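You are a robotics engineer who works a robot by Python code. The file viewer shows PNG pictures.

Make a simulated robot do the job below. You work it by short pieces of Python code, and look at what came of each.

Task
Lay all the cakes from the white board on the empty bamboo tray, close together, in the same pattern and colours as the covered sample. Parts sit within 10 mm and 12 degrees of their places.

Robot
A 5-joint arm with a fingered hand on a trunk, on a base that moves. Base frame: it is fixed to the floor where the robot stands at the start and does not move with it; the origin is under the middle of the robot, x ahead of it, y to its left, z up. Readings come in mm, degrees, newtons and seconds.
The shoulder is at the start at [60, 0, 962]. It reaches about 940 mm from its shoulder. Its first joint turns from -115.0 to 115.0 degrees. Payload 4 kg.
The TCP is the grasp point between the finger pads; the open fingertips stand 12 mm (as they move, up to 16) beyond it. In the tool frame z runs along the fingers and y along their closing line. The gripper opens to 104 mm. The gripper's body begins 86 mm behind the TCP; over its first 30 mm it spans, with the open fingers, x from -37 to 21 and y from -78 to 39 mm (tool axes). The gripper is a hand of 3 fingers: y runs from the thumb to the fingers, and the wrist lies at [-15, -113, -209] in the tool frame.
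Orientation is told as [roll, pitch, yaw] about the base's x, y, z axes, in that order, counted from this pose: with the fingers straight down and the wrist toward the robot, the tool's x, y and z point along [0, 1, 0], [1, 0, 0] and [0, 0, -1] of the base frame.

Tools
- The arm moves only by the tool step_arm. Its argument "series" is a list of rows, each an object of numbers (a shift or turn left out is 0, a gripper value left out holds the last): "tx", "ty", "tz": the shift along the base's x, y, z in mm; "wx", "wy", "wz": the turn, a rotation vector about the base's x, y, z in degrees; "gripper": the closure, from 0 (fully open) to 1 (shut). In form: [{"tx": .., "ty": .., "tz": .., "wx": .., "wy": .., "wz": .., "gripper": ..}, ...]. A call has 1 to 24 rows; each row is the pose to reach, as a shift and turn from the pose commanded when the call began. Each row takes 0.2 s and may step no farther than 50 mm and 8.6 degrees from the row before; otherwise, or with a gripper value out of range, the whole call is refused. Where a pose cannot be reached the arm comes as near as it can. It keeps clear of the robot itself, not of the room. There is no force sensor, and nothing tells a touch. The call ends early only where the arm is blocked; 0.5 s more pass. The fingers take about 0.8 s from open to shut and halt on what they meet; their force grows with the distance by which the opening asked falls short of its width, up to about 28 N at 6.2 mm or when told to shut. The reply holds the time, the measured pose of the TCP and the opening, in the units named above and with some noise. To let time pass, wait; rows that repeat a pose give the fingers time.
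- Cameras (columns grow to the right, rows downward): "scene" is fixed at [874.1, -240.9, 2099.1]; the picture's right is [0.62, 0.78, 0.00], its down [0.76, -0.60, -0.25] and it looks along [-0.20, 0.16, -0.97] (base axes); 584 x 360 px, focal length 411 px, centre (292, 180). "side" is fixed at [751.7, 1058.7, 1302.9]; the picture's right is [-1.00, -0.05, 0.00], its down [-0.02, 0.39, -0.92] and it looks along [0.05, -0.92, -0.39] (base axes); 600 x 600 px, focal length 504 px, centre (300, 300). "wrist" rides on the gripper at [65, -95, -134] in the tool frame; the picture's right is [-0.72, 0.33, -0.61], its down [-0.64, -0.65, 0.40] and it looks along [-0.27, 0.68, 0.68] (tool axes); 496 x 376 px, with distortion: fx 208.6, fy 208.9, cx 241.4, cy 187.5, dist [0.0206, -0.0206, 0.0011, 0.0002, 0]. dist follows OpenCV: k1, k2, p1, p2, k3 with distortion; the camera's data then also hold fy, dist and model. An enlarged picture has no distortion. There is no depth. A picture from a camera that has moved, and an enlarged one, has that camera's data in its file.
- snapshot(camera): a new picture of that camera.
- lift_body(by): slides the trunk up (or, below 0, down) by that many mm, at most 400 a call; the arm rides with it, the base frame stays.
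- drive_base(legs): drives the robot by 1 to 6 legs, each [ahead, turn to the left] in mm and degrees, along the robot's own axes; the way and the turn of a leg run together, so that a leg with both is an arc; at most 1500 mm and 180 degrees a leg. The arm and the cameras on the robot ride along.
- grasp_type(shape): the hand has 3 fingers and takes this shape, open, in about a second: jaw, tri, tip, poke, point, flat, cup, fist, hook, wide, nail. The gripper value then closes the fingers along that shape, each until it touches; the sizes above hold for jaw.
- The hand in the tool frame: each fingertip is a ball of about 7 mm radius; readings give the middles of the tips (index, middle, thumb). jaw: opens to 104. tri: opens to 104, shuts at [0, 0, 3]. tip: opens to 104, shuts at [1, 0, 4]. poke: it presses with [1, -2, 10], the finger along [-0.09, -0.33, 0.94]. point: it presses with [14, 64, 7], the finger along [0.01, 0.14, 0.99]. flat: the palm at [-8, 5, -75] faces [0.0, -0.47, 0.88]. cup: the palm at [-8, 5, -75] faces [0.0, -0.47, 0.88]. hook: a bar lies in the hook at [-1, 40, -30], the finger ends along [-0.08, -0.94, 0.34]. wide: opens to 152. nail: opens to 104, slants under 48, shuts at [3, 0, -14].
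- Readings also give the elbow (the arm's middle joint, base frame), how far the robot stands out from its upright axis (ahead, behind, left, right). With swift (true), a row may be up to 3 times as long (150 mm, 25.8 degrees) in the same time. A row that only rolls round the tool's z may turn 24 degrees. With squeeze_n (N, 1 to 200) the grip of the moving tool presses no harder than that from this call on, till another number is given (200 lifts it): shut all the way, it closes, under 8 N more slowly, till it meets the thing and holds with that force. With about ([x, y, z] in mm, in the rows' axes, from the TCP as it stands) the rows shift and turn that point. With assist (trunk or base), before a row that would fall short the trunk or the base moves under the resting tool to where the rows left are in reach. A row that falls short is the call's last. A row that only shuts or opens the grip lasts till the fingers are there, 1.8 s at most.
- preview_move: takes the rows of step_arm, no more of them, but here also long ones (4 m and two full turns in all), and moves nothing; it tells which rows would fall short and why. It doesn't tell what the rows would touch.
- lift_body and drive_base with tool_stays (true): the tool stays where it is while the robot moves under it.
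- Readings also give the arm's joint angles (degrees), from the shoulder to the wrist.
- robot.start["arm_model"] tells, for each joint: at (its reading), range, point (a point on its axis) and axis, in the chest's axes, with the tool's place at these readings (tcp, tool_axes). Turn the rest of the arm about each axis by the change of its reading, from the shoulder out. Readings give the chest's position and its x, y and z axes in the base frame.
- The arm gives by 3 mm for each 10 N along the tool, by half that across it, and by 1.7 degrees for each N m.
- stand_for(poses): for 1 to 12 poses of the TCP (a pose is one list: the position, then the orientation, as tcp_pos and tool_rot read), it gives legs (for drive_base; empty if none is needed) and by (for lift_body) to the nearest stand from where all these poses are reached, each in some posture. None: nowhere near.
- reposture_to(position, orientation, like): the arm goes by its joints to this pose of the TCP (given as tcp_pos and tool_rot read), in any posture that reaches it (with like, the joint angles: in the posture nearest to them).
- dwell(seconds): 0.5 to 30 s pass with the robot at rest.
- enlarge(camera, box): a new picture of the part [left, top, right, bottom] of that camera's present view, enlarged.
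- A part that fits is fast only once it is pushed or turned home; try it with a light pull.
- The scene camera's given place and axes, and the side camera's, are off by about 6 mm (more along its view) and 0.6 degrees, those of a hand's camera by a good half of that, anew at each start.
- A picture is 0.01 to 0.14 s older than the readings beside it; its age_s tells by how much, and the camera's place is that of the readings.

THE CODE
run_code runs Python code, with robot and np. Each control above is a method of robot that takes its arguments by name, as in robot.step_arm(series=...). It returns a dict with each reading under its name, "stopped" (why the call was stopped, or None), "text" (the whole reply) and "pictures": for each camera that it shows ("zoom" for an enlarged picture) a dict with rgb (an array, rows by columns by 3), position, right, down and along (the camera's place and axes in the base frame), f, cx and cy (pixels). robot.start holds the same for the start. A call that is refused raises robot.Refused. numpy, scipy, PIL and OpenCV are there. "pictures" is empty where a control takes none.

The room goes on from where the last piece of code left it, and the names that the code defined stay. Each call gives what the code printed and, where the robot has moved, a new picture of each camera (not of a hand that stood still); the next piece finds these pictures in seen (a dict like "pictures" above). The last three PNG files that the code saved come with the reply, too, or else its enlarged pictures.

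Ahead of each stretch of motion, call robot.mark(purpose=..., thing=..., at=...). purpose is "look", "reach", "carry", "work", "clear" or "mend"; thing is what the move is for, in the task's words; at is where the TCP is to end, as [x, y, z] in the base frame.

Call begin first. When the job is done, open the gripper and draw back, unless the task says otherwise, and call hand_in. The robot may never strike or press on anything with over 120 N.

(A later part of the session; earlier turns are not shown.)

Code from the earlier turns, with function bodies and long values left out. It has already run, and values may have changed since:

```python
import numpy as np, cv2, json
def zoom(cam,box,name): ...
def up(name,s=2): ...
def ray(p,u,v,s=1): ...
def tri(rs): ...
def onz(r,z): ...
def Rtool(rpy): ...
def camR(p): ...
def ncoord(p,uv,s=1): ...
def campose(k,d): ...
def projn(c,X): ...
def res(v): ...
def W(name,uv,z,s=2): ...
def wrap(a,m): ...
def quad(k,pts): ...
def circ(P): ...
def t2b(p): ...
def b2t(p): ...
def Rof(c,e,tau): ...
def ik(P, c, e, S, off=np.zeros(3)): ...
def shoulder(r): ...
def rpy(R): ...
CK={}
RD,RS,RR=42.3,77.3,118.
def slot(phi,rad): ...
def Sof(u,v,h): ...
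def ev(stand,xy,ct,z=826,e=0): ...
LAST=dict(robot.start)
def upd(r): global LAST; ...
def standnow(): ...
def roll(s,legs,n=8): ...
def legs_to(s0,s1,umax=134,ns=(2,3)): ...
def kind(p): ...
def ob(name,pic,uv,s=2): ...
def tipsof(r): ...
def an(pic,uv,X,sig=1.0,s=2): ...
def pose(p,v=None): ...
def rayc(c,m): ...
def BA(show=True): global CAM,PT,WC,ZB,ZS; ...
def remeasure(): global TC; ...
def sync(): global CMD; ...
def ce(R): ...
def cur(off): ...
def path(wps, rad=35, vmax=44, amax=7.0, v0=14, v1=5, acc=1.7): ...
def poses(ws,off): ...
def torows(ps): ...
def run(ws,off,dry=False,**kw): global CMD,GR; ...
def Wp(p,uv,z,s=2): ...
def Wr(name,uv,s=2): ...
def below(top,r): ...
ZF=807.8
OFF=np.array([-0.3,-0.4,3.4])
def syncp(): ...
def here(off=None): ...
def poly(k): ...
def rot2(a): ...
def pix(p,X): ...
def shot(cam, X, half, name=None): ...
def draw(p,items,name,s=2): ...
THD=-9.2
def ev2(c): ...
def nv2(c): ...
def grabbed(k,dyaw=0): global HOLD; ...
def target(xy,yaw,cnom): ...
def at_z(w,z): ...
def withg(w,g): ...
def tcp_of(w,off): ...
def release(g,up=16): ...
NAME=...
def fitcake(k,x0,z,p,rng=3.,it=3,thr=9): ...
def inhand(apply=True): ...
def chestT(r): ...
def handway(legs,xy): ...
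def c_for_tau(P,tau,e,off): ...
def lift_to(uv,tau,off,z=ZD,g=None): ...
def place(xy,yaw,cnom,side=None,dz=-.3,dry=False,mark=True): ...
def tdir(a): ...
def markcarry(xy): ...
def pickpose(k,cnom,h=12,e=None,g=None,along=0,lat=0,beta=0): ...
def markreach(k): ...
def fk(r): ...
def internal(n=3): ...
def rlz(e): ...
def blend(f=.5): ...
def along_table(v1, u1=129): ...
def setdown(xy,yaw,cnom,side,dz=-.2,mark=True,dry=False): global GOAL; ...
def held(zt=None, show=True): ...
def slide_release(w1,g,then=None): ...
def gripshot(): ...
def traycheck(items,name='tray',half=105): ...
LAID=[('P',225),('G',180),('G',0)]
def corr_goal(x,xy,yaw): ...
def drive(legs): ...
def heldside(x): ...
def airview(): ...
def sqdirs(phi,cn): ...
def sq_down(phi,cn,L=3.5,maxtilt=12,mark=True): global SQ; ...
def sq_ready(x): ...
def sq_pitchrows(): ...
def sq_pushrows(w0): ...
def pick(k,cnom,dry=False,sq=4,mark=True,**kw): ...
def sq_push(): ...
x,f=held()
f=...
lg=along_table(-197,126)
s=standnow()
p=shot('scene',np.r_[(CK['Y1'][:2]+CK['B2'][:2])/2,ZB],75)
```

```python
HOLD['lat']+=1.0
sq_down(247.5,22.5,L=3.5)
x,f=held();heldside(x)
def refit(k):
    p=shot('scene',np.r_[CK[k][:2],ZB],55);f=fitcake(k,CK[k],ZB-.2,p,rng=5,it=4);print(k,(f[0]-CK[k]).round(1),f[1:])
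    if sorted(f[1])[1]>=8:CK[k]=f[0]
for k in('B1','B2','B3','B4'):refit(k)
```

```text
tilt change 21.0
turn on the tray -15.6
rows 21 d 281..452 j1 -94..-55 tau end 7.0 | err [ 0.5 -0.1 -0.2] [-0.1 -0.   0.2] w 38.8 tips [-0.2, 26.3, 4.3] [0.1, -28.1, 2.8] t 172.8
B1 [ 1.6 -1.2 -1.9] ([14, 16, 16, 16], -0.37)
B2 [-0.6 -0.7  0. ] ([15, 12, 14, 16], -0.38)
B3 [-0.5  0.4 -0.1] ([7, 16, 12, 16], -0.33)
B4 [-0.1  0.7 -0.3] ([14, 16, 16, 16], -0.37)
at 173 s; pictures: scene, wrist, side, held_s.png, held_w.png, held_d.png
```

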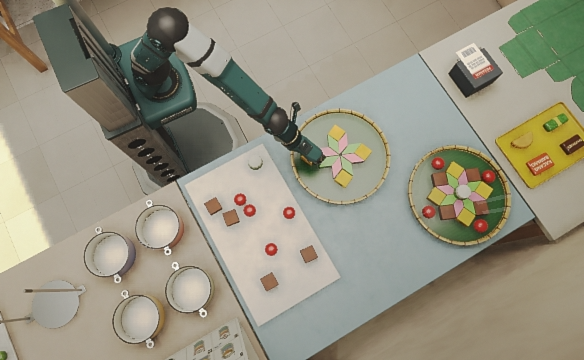

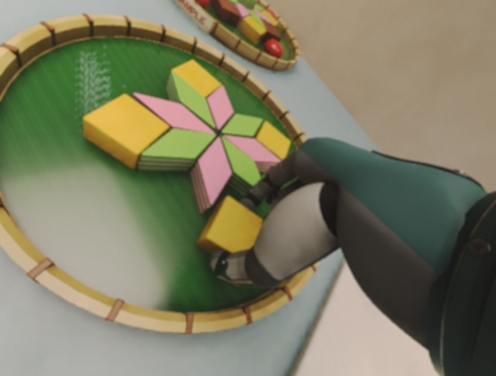

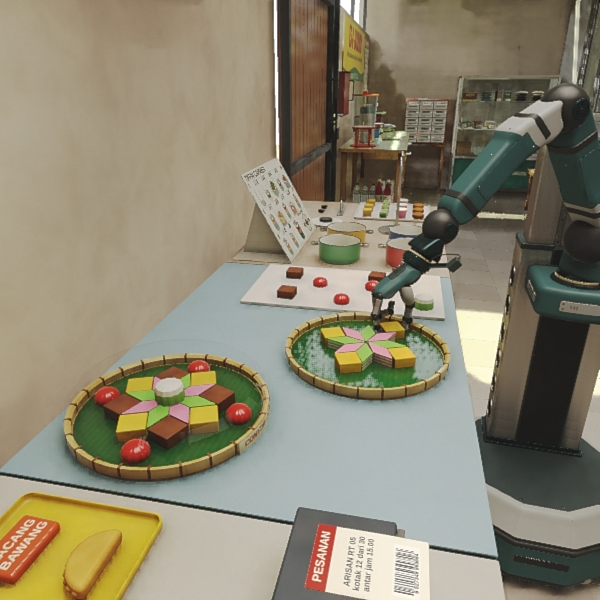

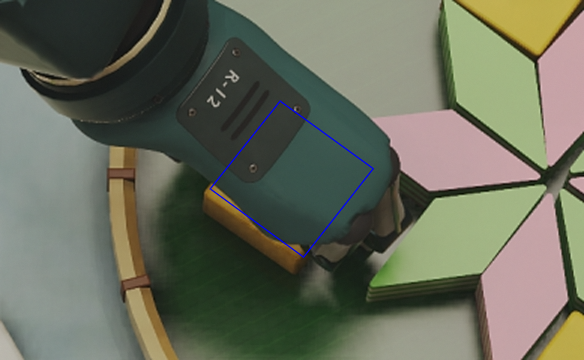

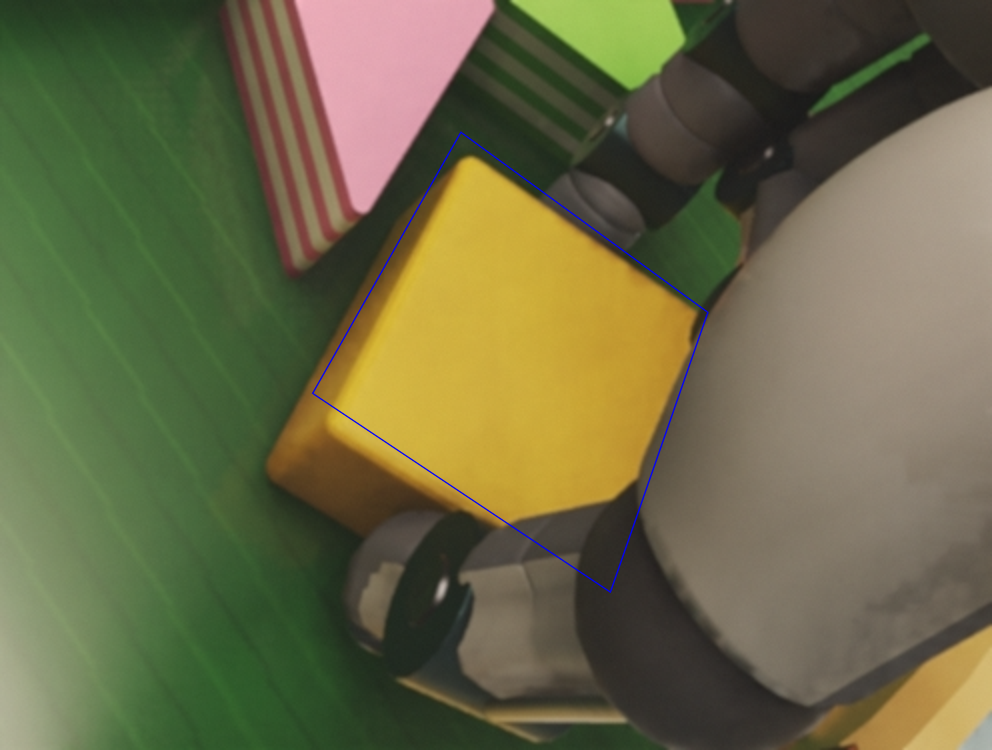

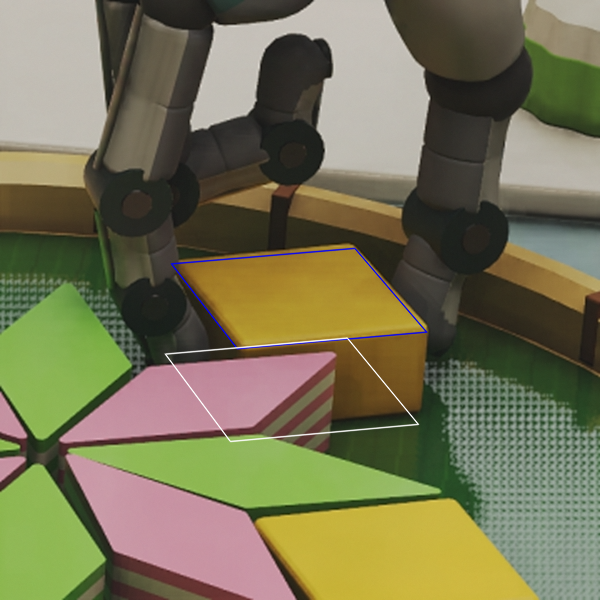

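```python
def wristfit(x):
    h=here(HOLD['off']);p=shot('wrist',h[:3],50);g=fitcake(HOLD['k'],x,ZS-.2,p,rng=4.5,it=4,thr=6)
    if g is None:print('no wrist fit');return x
    d=g[0]-x;print('wrist minus readings: along %.1f lat %.1f turn %.1f'%(d[:2]@ev2(h[3]),d[:2]@nv2(h[3]),d[2]),g[1:])
    draw(p,[(HOLD['k'],x,ZS,(0,0,255)),(HOLD['k'],g[0],ZS,(255,0,0))],'held_w',2);return g[0]
xw=wristfit(x)
```

```text
wrist minus readings: along -1.5 lat -2.8 turn 1.4 ([16, 6, 0, 16], 0.5)
at 173 s; pictures: held_w.png
```

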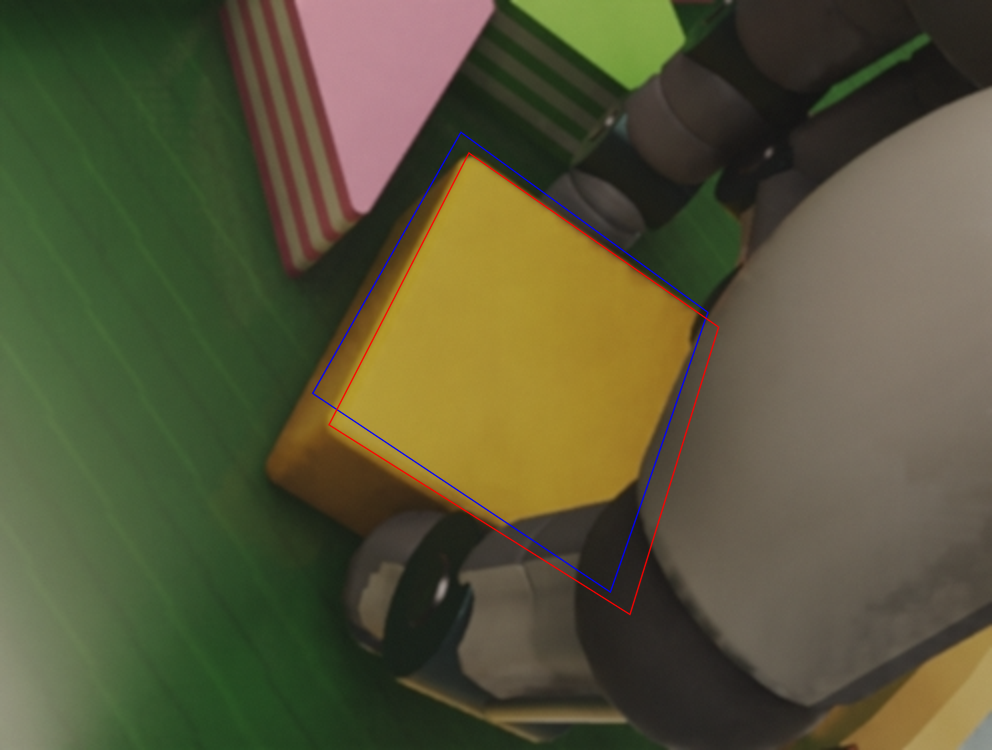

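```python
sq_ready(x+.8*(xw-x));sq_push()
pick('B2',-8,h=13.2,e=2,g=.51,along=.5)
traycheck(LAID[-4:],half=115)
```

```text
rows 4 d 443..443 j1 -55..-55 tau end 8.4 | err [-0.6  0.3 -0.6] [-0.   0.3  0.1] w 43.5 tips [0.1, 28.5, 3.4] [0.1, -30.3, 3.0] t 174.5
rows 13 d 361..420 j1 -55..-55 tau end 11.7 | err [ 0.9 -0.5 -0.8] [ 0.3  0.1 -0.1] w 43.5 tips [0.1, 28.5, 3.4] [0.1, -30.3, 3.0] t 177.4
rows 18 d 365..397 j1 -91..-55 tau end 3.9 | err [ 0.2  0.3 -0.6] [-0.1  0.1  0.2] w 38.8 tips [0.6, 25.2, 4.0] [0.1, -29.0, 3.4] t 182.0
{'k': 'B2', 'off': array([ 0.4, -1.4,  3.7]), 'lat': np.float64(-1.0), 'along': np.float64(0.4), 'dyaw': np.float64(-0.2), 'h': np.float64(12.3), 'e': np.float64(2.0), 'dist': np.float64(54.2), 'tau': np.float64(3.7)}
Y 157.5 radial -0.6 tangential -0.3 turn 1.1 [16, 16, 16, 16]
Y 67.5 radial -1.1 tangential 0.8 turn -0.5 [16, 16, 16, 16]
Y 337.5 radial 1.7 tangential -0.6 turn 0.7 [16, 16, 16, 16]
Y 247.5 radial -1.6 tangential 0.5 turn 0.5 [16, 16, 16, 15]
at 182 s; pictures: scene, wrist, side, grip.png, tray.png
```

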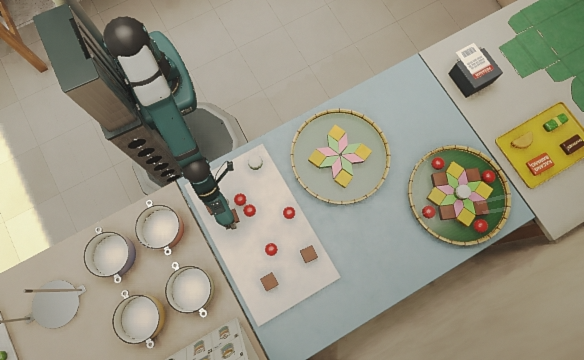

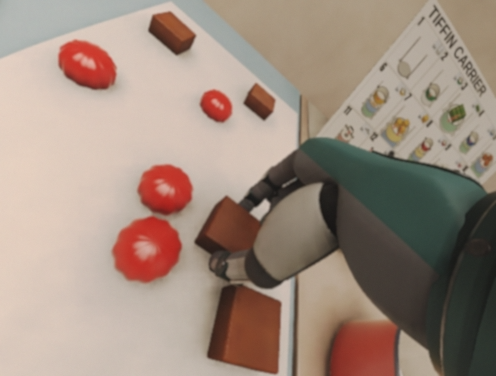

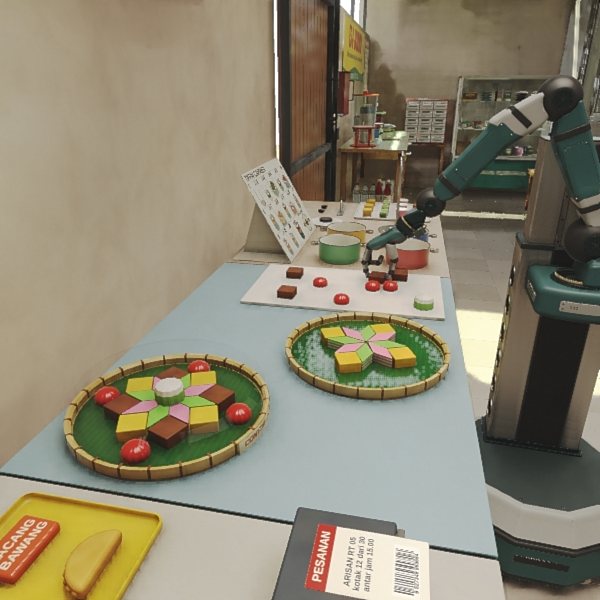

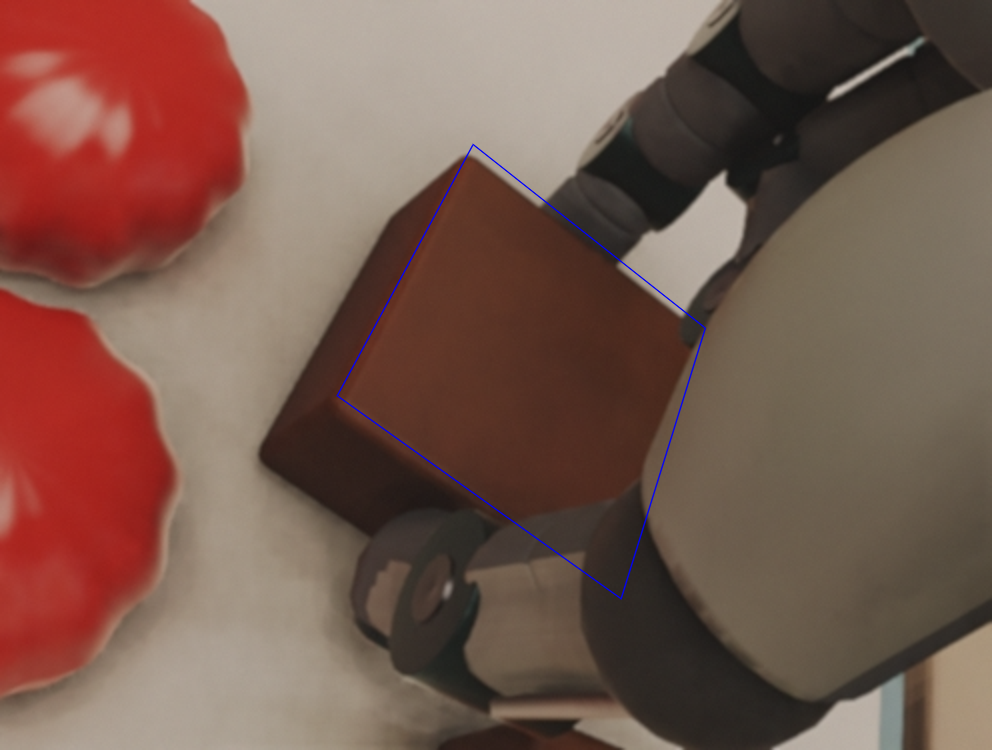

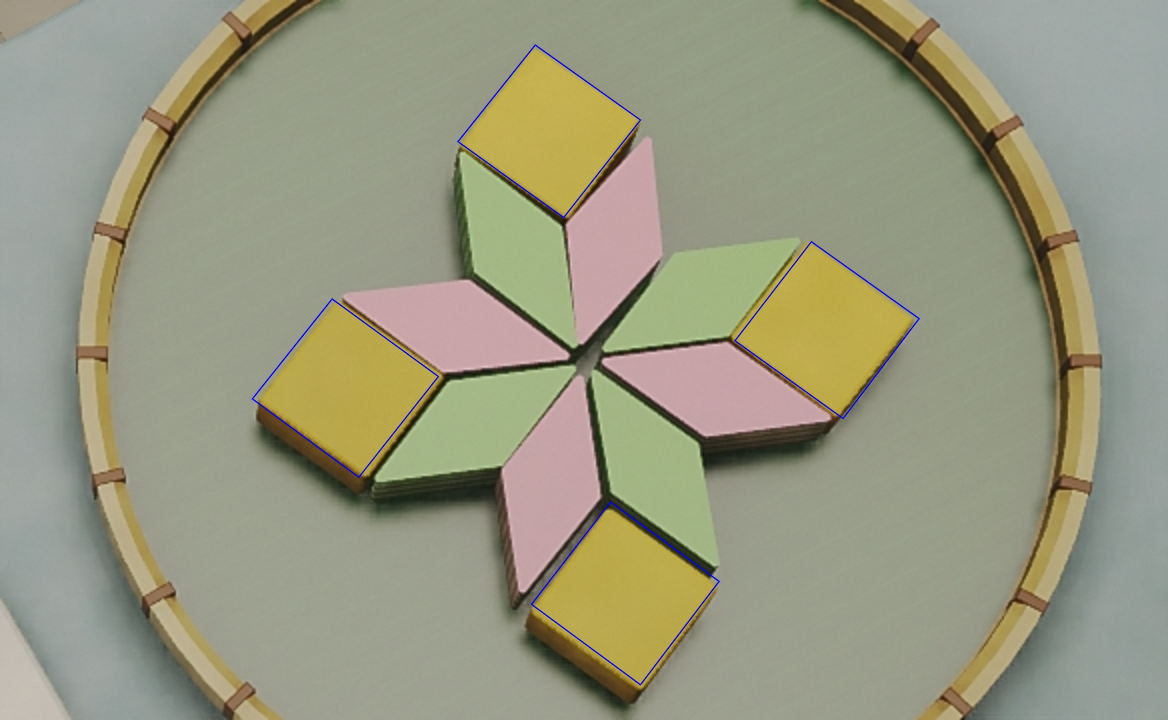

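```python
sq_down(112.5,67.5,L=3.5)
x,f=held();heldside(x);xw=wristfit(x)
```

```text
tilt change -21.9
turn on the tray 14.3
rows 23 d 392..571 j1 -91..-41 tau end -18.2 | err [-0.7 -1.4  0.8] [ 0.3 -0.1  0.1] w 38.4 tips [0.6, 25.2, 4.0] [0.8, -28.0, 3.6] t 187.1
scene minus readings: along 0.4 lat 2.3 turn -1.8 ([7, 16, 10, 4], -0.48)
wrist minus readings: along 0.1 lat 3.9 turn -2.1 ([15, 1, 8, 16], -0.14)
at 187 s; pictures: scene, wrist, side, held_s.png, held_d.png, held_w.png
```

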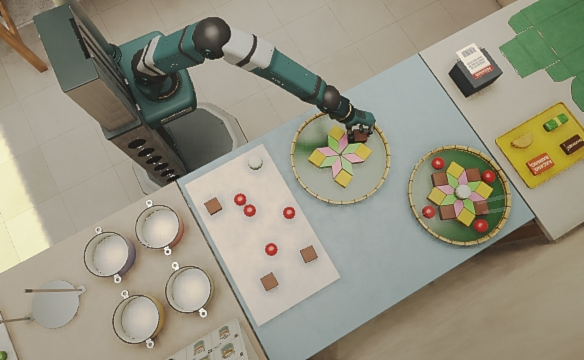

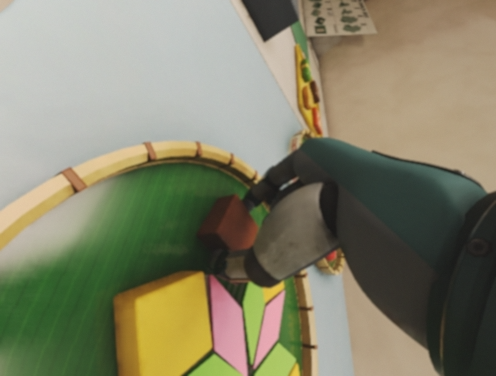

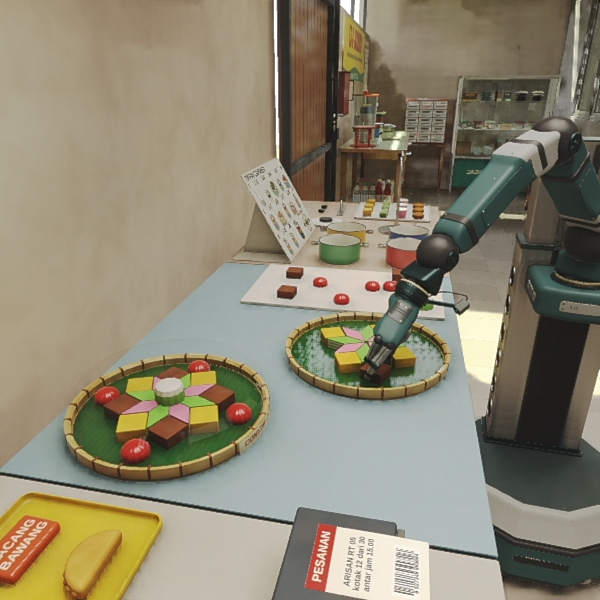

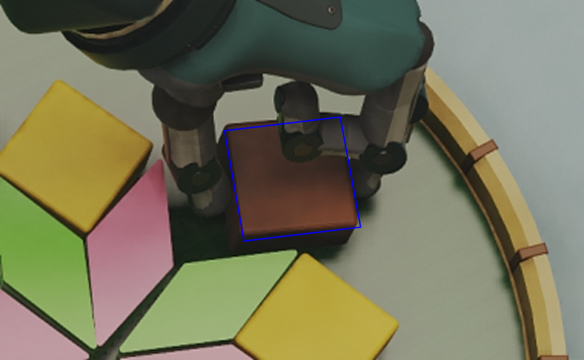

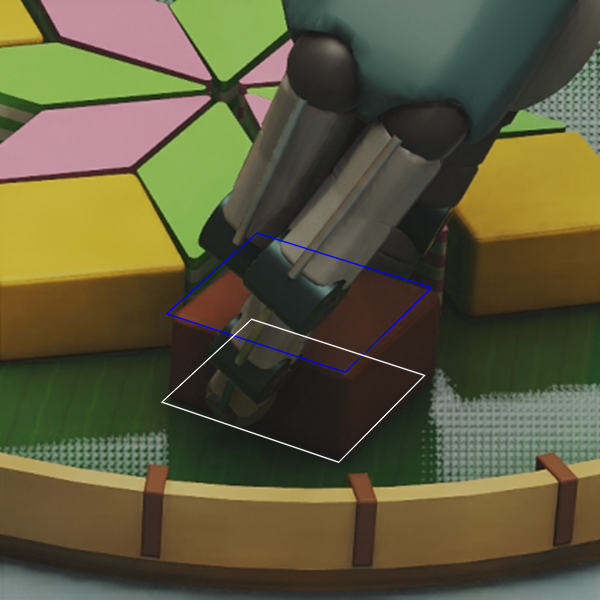

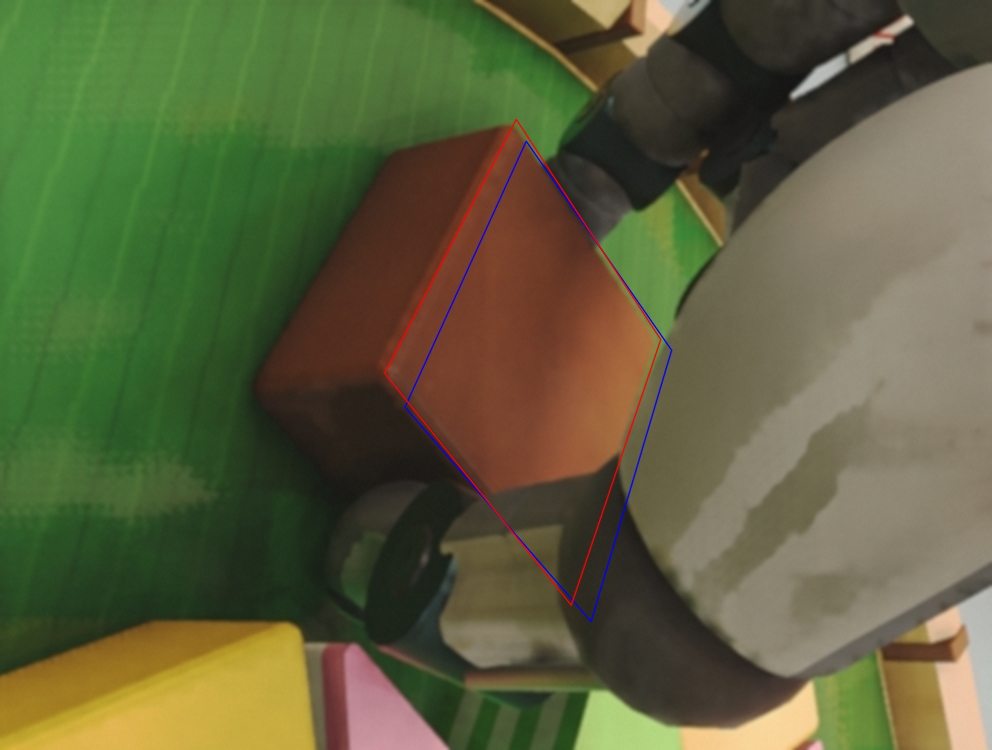

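```python
sq_ready(.8*f[0]+.2*xw);sq_push()
pick('B1',2,h=13.2,e=2,g=.51)
traycheck(LAID[5:],half=115)
```

```text
rows 4 d 556..556 j1 -41..-41 tau end -20.2 | err [-0.1 -0.5 -0.2] [-0.1  0.1  0.1] w 44.6 tips [0.2, 30.0, 4.3] [0.4, -31.2, 3.6] t 188.8
rows 14 d 579..654 j1 -42..-41 tau end -10.2 | err [ 0.1  0.3 -2.3] [-0.   0.2 -0.1] w 45.4 tips [0.0, 31.0, 3.9] [0.4, -31.2, 3.6] t 192.0
rows 22 d 335..637 j1 -94..-42 tau end -6.5 | err [ 2.1 -0.2 -0.9] [-0.1 -0.2 -0. ] w 40.0 tips [0.1, 26.0, 4.6] [0.2, -27.8, 3.3] t 197.3
{'k': 'B1', 'off': array([ 0.2, -0.4,  4. ]), 'lat': np.float64(-0.4), 'along': np.float64(-2.1), 'dyaw': np.float64(0.0), 'h': np.float64(11.7), 'e': np.float64(2.1), 'dist': np.float64(53.8), 'tau': np.float64(-6.6)}
G 90 radial 0.6 tangential 0.2 turn 0.4 [16, 16, 16, 16]
P 135 radial -1.1 tangential 0.7 turn -3.8 [16, 16, 16, 16]
P 315 radial 0.8 tangential -1.1 turn -1.0 [16, 16, 16, 16]
Y 157.5 radial -0.6 tangential -0.3 turn 1.1 [16, 16, 16, 16]
Y 67.5 radial -1.1 tangential 0.7 turn -0.5 [16, 16, 16, 16]
Y 337.5 radial 1.7 tangential -0.6 turn 0.7 [16, 16, 16, 16]
Y 247.5 radial -1.6 tangential 0.5 turn 0.4 [16, 16, 16, 16]
B 112.5 radial -1.0 tangential 0.5 turn 1.0 [1, 16, 16, 12]
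at 197 s; pictures: scene, wrist, side, grip.png, tray.png
```

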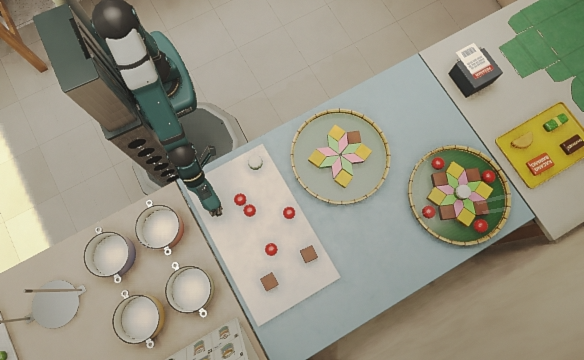

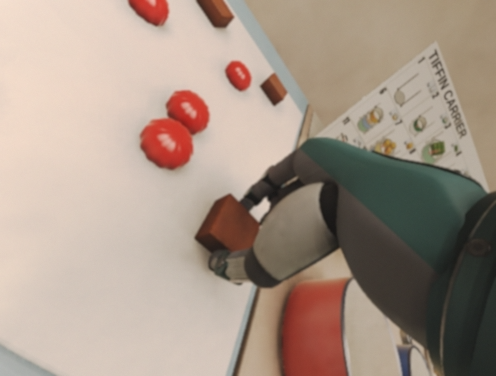

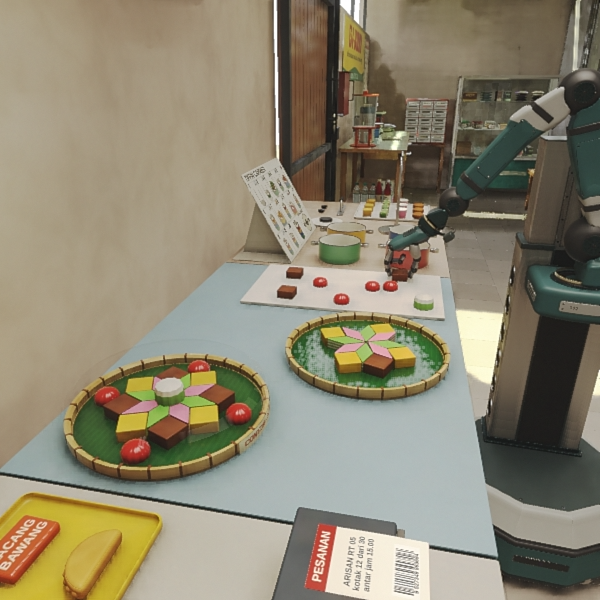

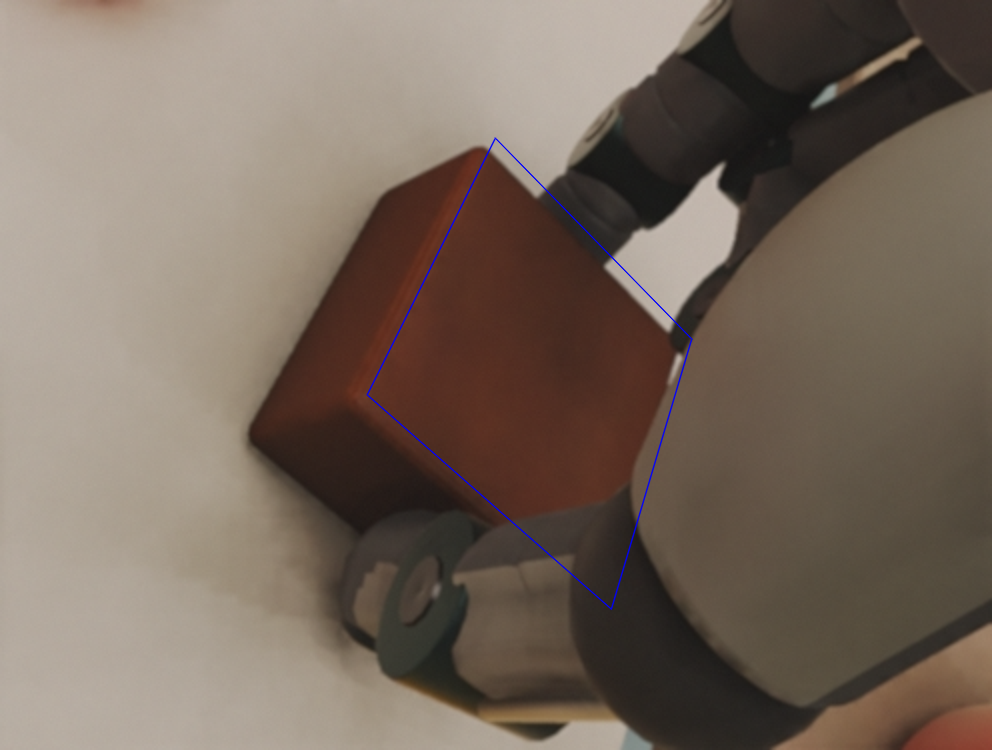

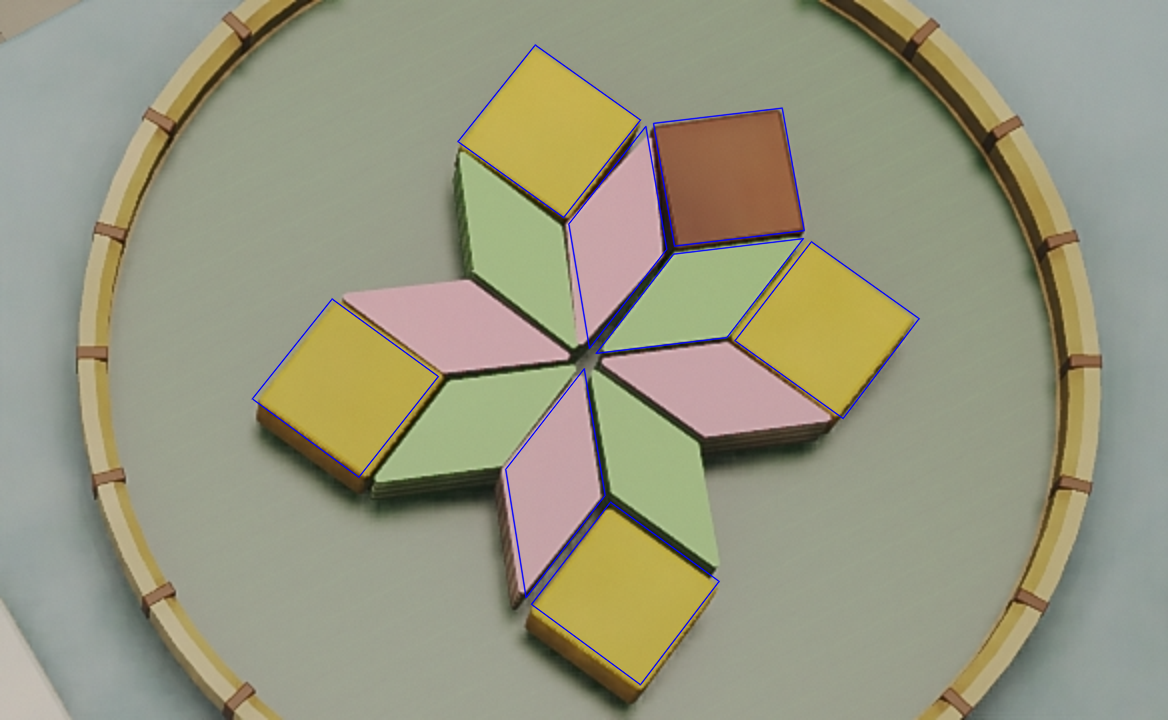

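```python
sq_down(22.5,67.5,L=5.5)
x,f=held();heldside(x);xw=wristfit(x)
```

```text
tilt change -19.8
turn on the tray 10.6
rows 24 d 336..617 j1 -94..-49 tau end -26.4 | err [-0.3  0.8  1.8] [-0.1 -0.   0.2] w 38.9 tips [0.1, 26.0, 4.6] [-1.3, -28.1, 3.3] t 202.5
scene minus readings: along -1.4 lat 0.1 turn -0.0 ([5, 13, 15, 7], -0.98)
wrist minus readings: along 0.7 lat 1.7 turn -1.6 ([5, 6, 8, 7], -0.16)
at 203 s; pictures: scene, wrist, side, held_s.png, held_d.png, held_w.png
```

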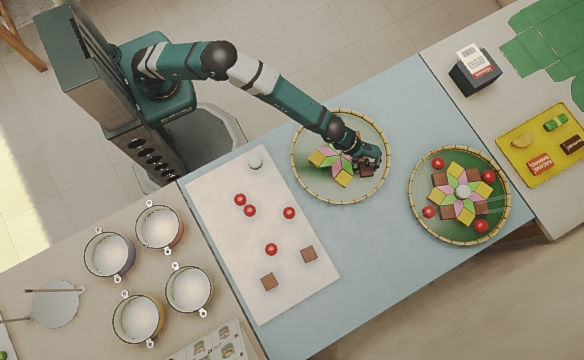

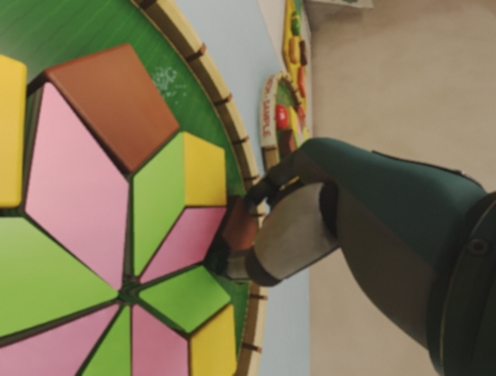

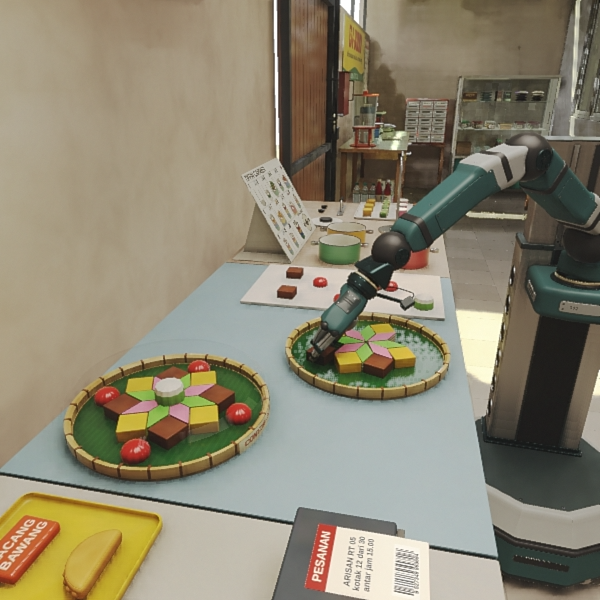

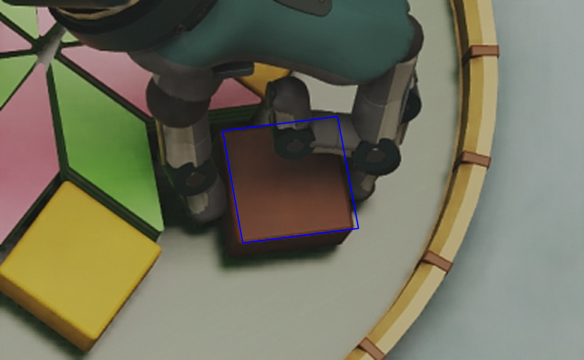

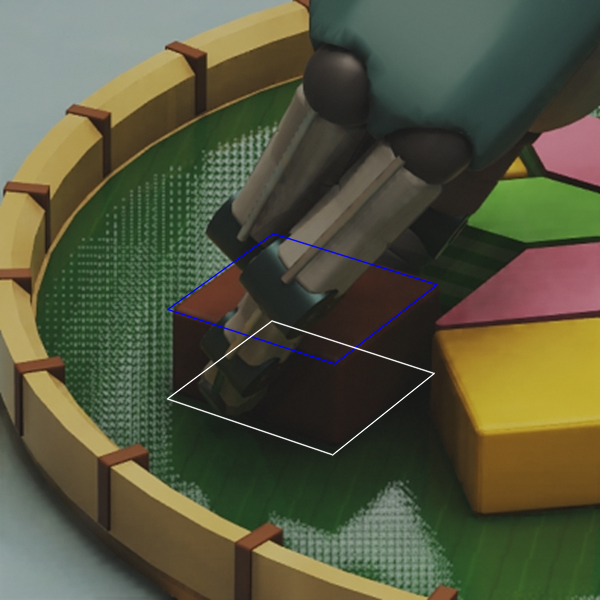

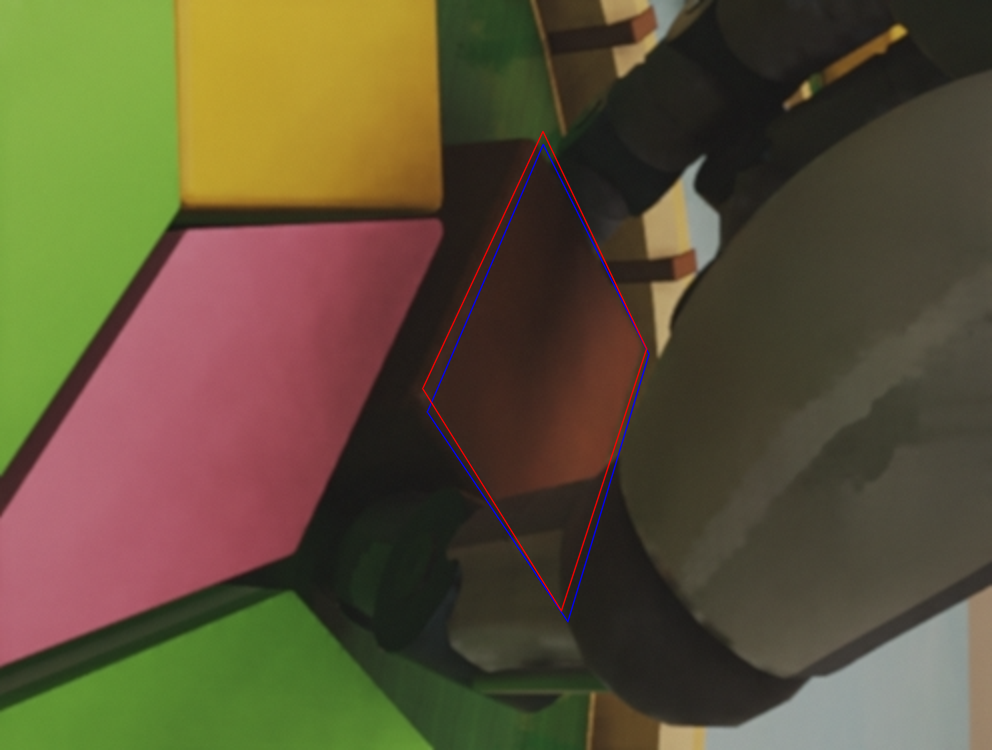

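```python
def sq_push(dry=False,ef=-19):
    ft=np.array(LAST['fingertips']);sa=SQ['sa'];o=ft[0] if sa>0 else ft[2];SQ['o']=o
    w0=cur(o);err=here(o)[:3]-w0[:3];SQ['err']=err
    w1=w0.copy();w1[4]=ef if sa>0 else 21.5;w1[2]=ZF+15.2-err[2]
    w1[:2]+=SQ['dl']*((SQ['pre']-err[:2]-w1[:2])@SQ['dl'])
    tau=ik(w1[:3],w1[3],w1[4],shoulder(LAST),o)[2]['tau']
    if abs(tau)>28:w1[3]=c_for_tau(w1[:3],np.sign(tau)*28,w1[4],o)
    rows=[w0+(w1-w0)*np.array([t,t,t,max(0,2*t-1),t,t]) for t in(.25,.55,.82,1)]
    ws=np.vstack([rows,sq_pushrows(w1)])
    if dry:return run(ws,o,dry=True)
    robot.mark(purpose='work',thing=NAME[HOLD['k'][0]],at=tcp_of(ws[-2],o))
    run(ws,o);LAID.append((HOLD['k'][0],SQ['phi']));blend()
sq_ready(.5*f[0]+.5*xw);sq_push(dry=True,ef=-18)
```

```text
rows 4 d 589..591 j1 -49..-49 tau end -26.8 | err [0.  0.7 0.6] [-0.2 -0.2  0.3] w 43.6 tips [-0.6, 28.5, 4.1] [-1.6, -30.2, 2.8] t 204.2
rows 13 d 611..686 j1 -50..-49 tau end -14.3 | every row is in reach
fingertips at the last pose, as now bent (base frame): [[755.0, 199.0, 825.0], [742.0, 190.0, 888.0], [726.0, 150.0, 845.0]]
at 204 s; pictures: scene, wrist, side
```

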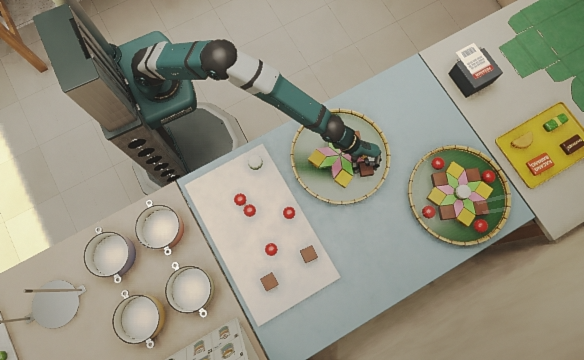

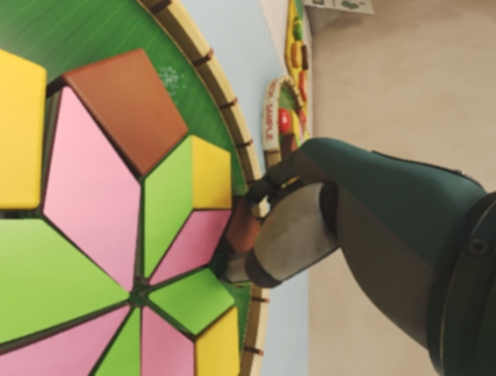

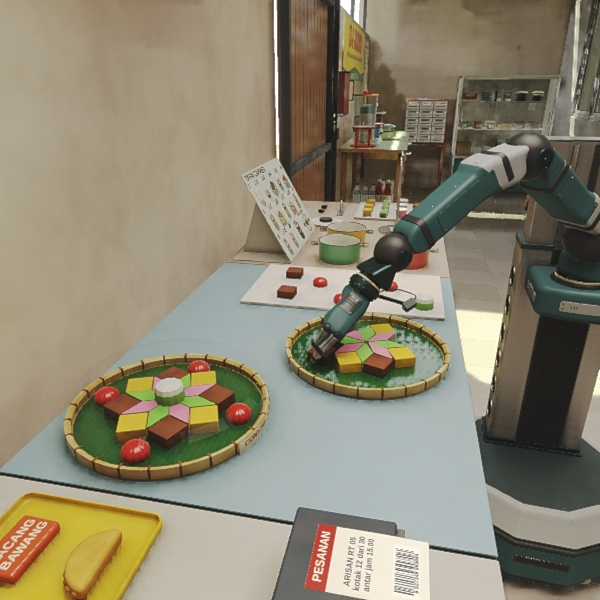

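```python
sq_push(ef=-18.5)
pick('B3',0,h=13.2,e=2,g=.51)
traycheck(LAID[-2:]+[('G',0),('P',45)],half=115)
```

```text
rows 13 d 611..689 j1 -50..-49 tau end -13.9 | err [ 0.2 -1.7  0.8] [-0.   0.1 -0.3] w 43.8 tips [-0.6, 28.5, 4.1] [-0.1, -30.9, 2.4] t 207.2
rows 21 d 616..676 j1 -88..-50 tau end -0.5 | err [ 0.9  0.7 -0.1] [-0.1  0.1  0.1] w 39.4 tips [0.9, 26.6, 3.7] [0.0, -28.4, 2.3] t 212.4
{'k': 'B3', 'off': array([ 0.4, -0.4,  3. ]), 'lat': np.float64(-1.5), 'along': np.float64(-0.7), 'dyaw': np.float64(-0.1), 'h': np.float64(13.5), 'e': np.float64(2.0), 'dist': np.float64(55.0), 'tau': np.float64(-0.6)}
B 112.5 radial -1.0 tangential -0.1 turn 1.1 [8, 16, 16, 6]
B 22.5 radial 0.7 tangential -2.2 turn 2.3 [16, 10, 7, 12]
G 0 radial -0.9 tangential -0.2 turn 0.4 [16, 16, 16, 16]
P 45 radial -0.5 tangential 0.9 turn 0.4 [16, 16, 16, 16]
at 212 s; pictures: scene, wrist, side, grip.png, tray.png
```

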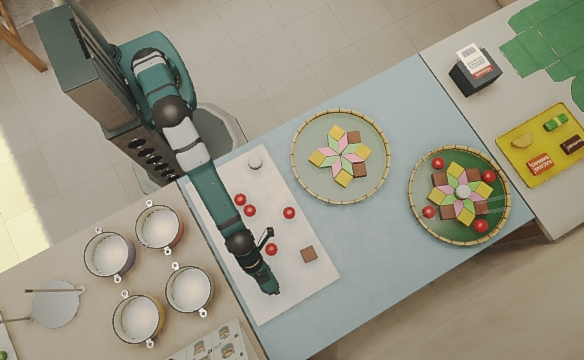

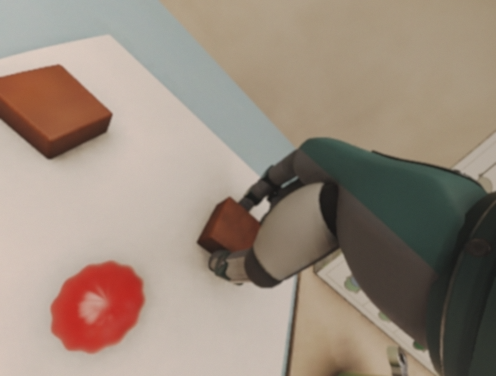

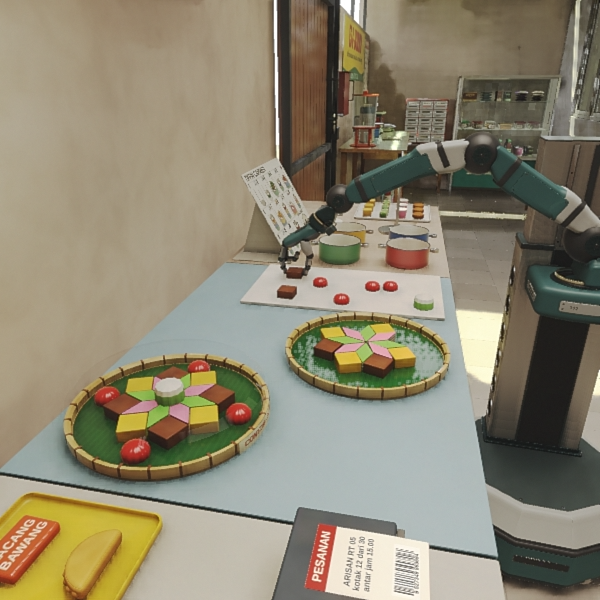

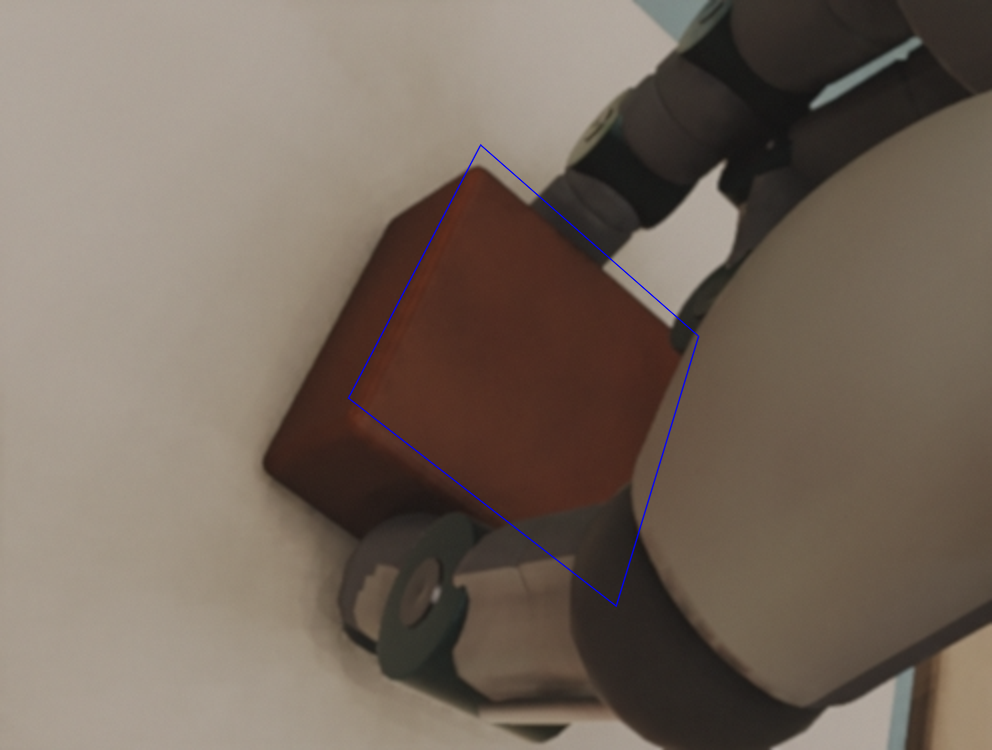

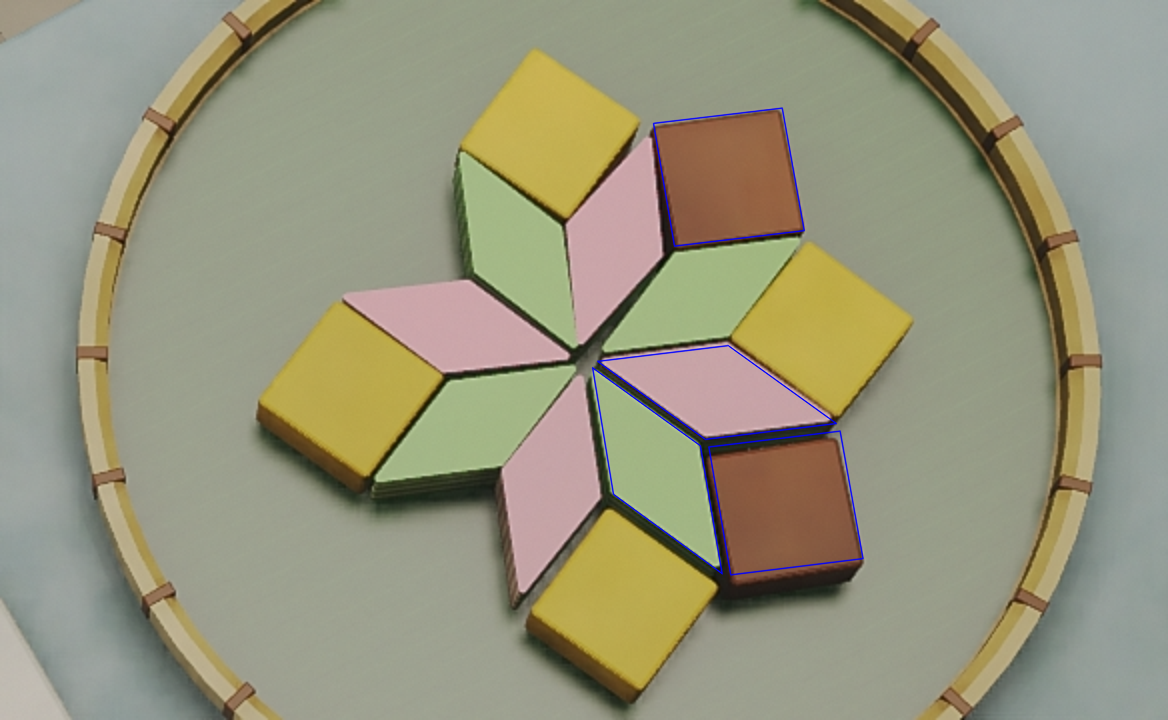

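```python
HOLD['lat']-=.7
sq_down(202.5,67.5,L=3.0)
x,f=held();heldside(x);xw=wristfit(x)
```

```text
tilt change -22.9
turn on the tray 14.7
rows 23 d 407..622 j1 -88..-47 tau end -23.5 | err [ 0.   1.1 -0.1] [ 0.1 -0.   0.2] w 38.9 tips [0.2, 26.5, 4.2] [0.0, -28.4, 2.3] t 217.5
scene minus readings: along 0.0 lat 0.3 turn 0.1 ([5, 15, 12, 3], -0.48)
wrist minus readings: along 0.1 lat 0.7 turn 0.2 ([15, 7, 3, 14], -0.37)
at 217 s; pictures: scene, wrist, side, held_s.png, held_d.png, held_w.png
```

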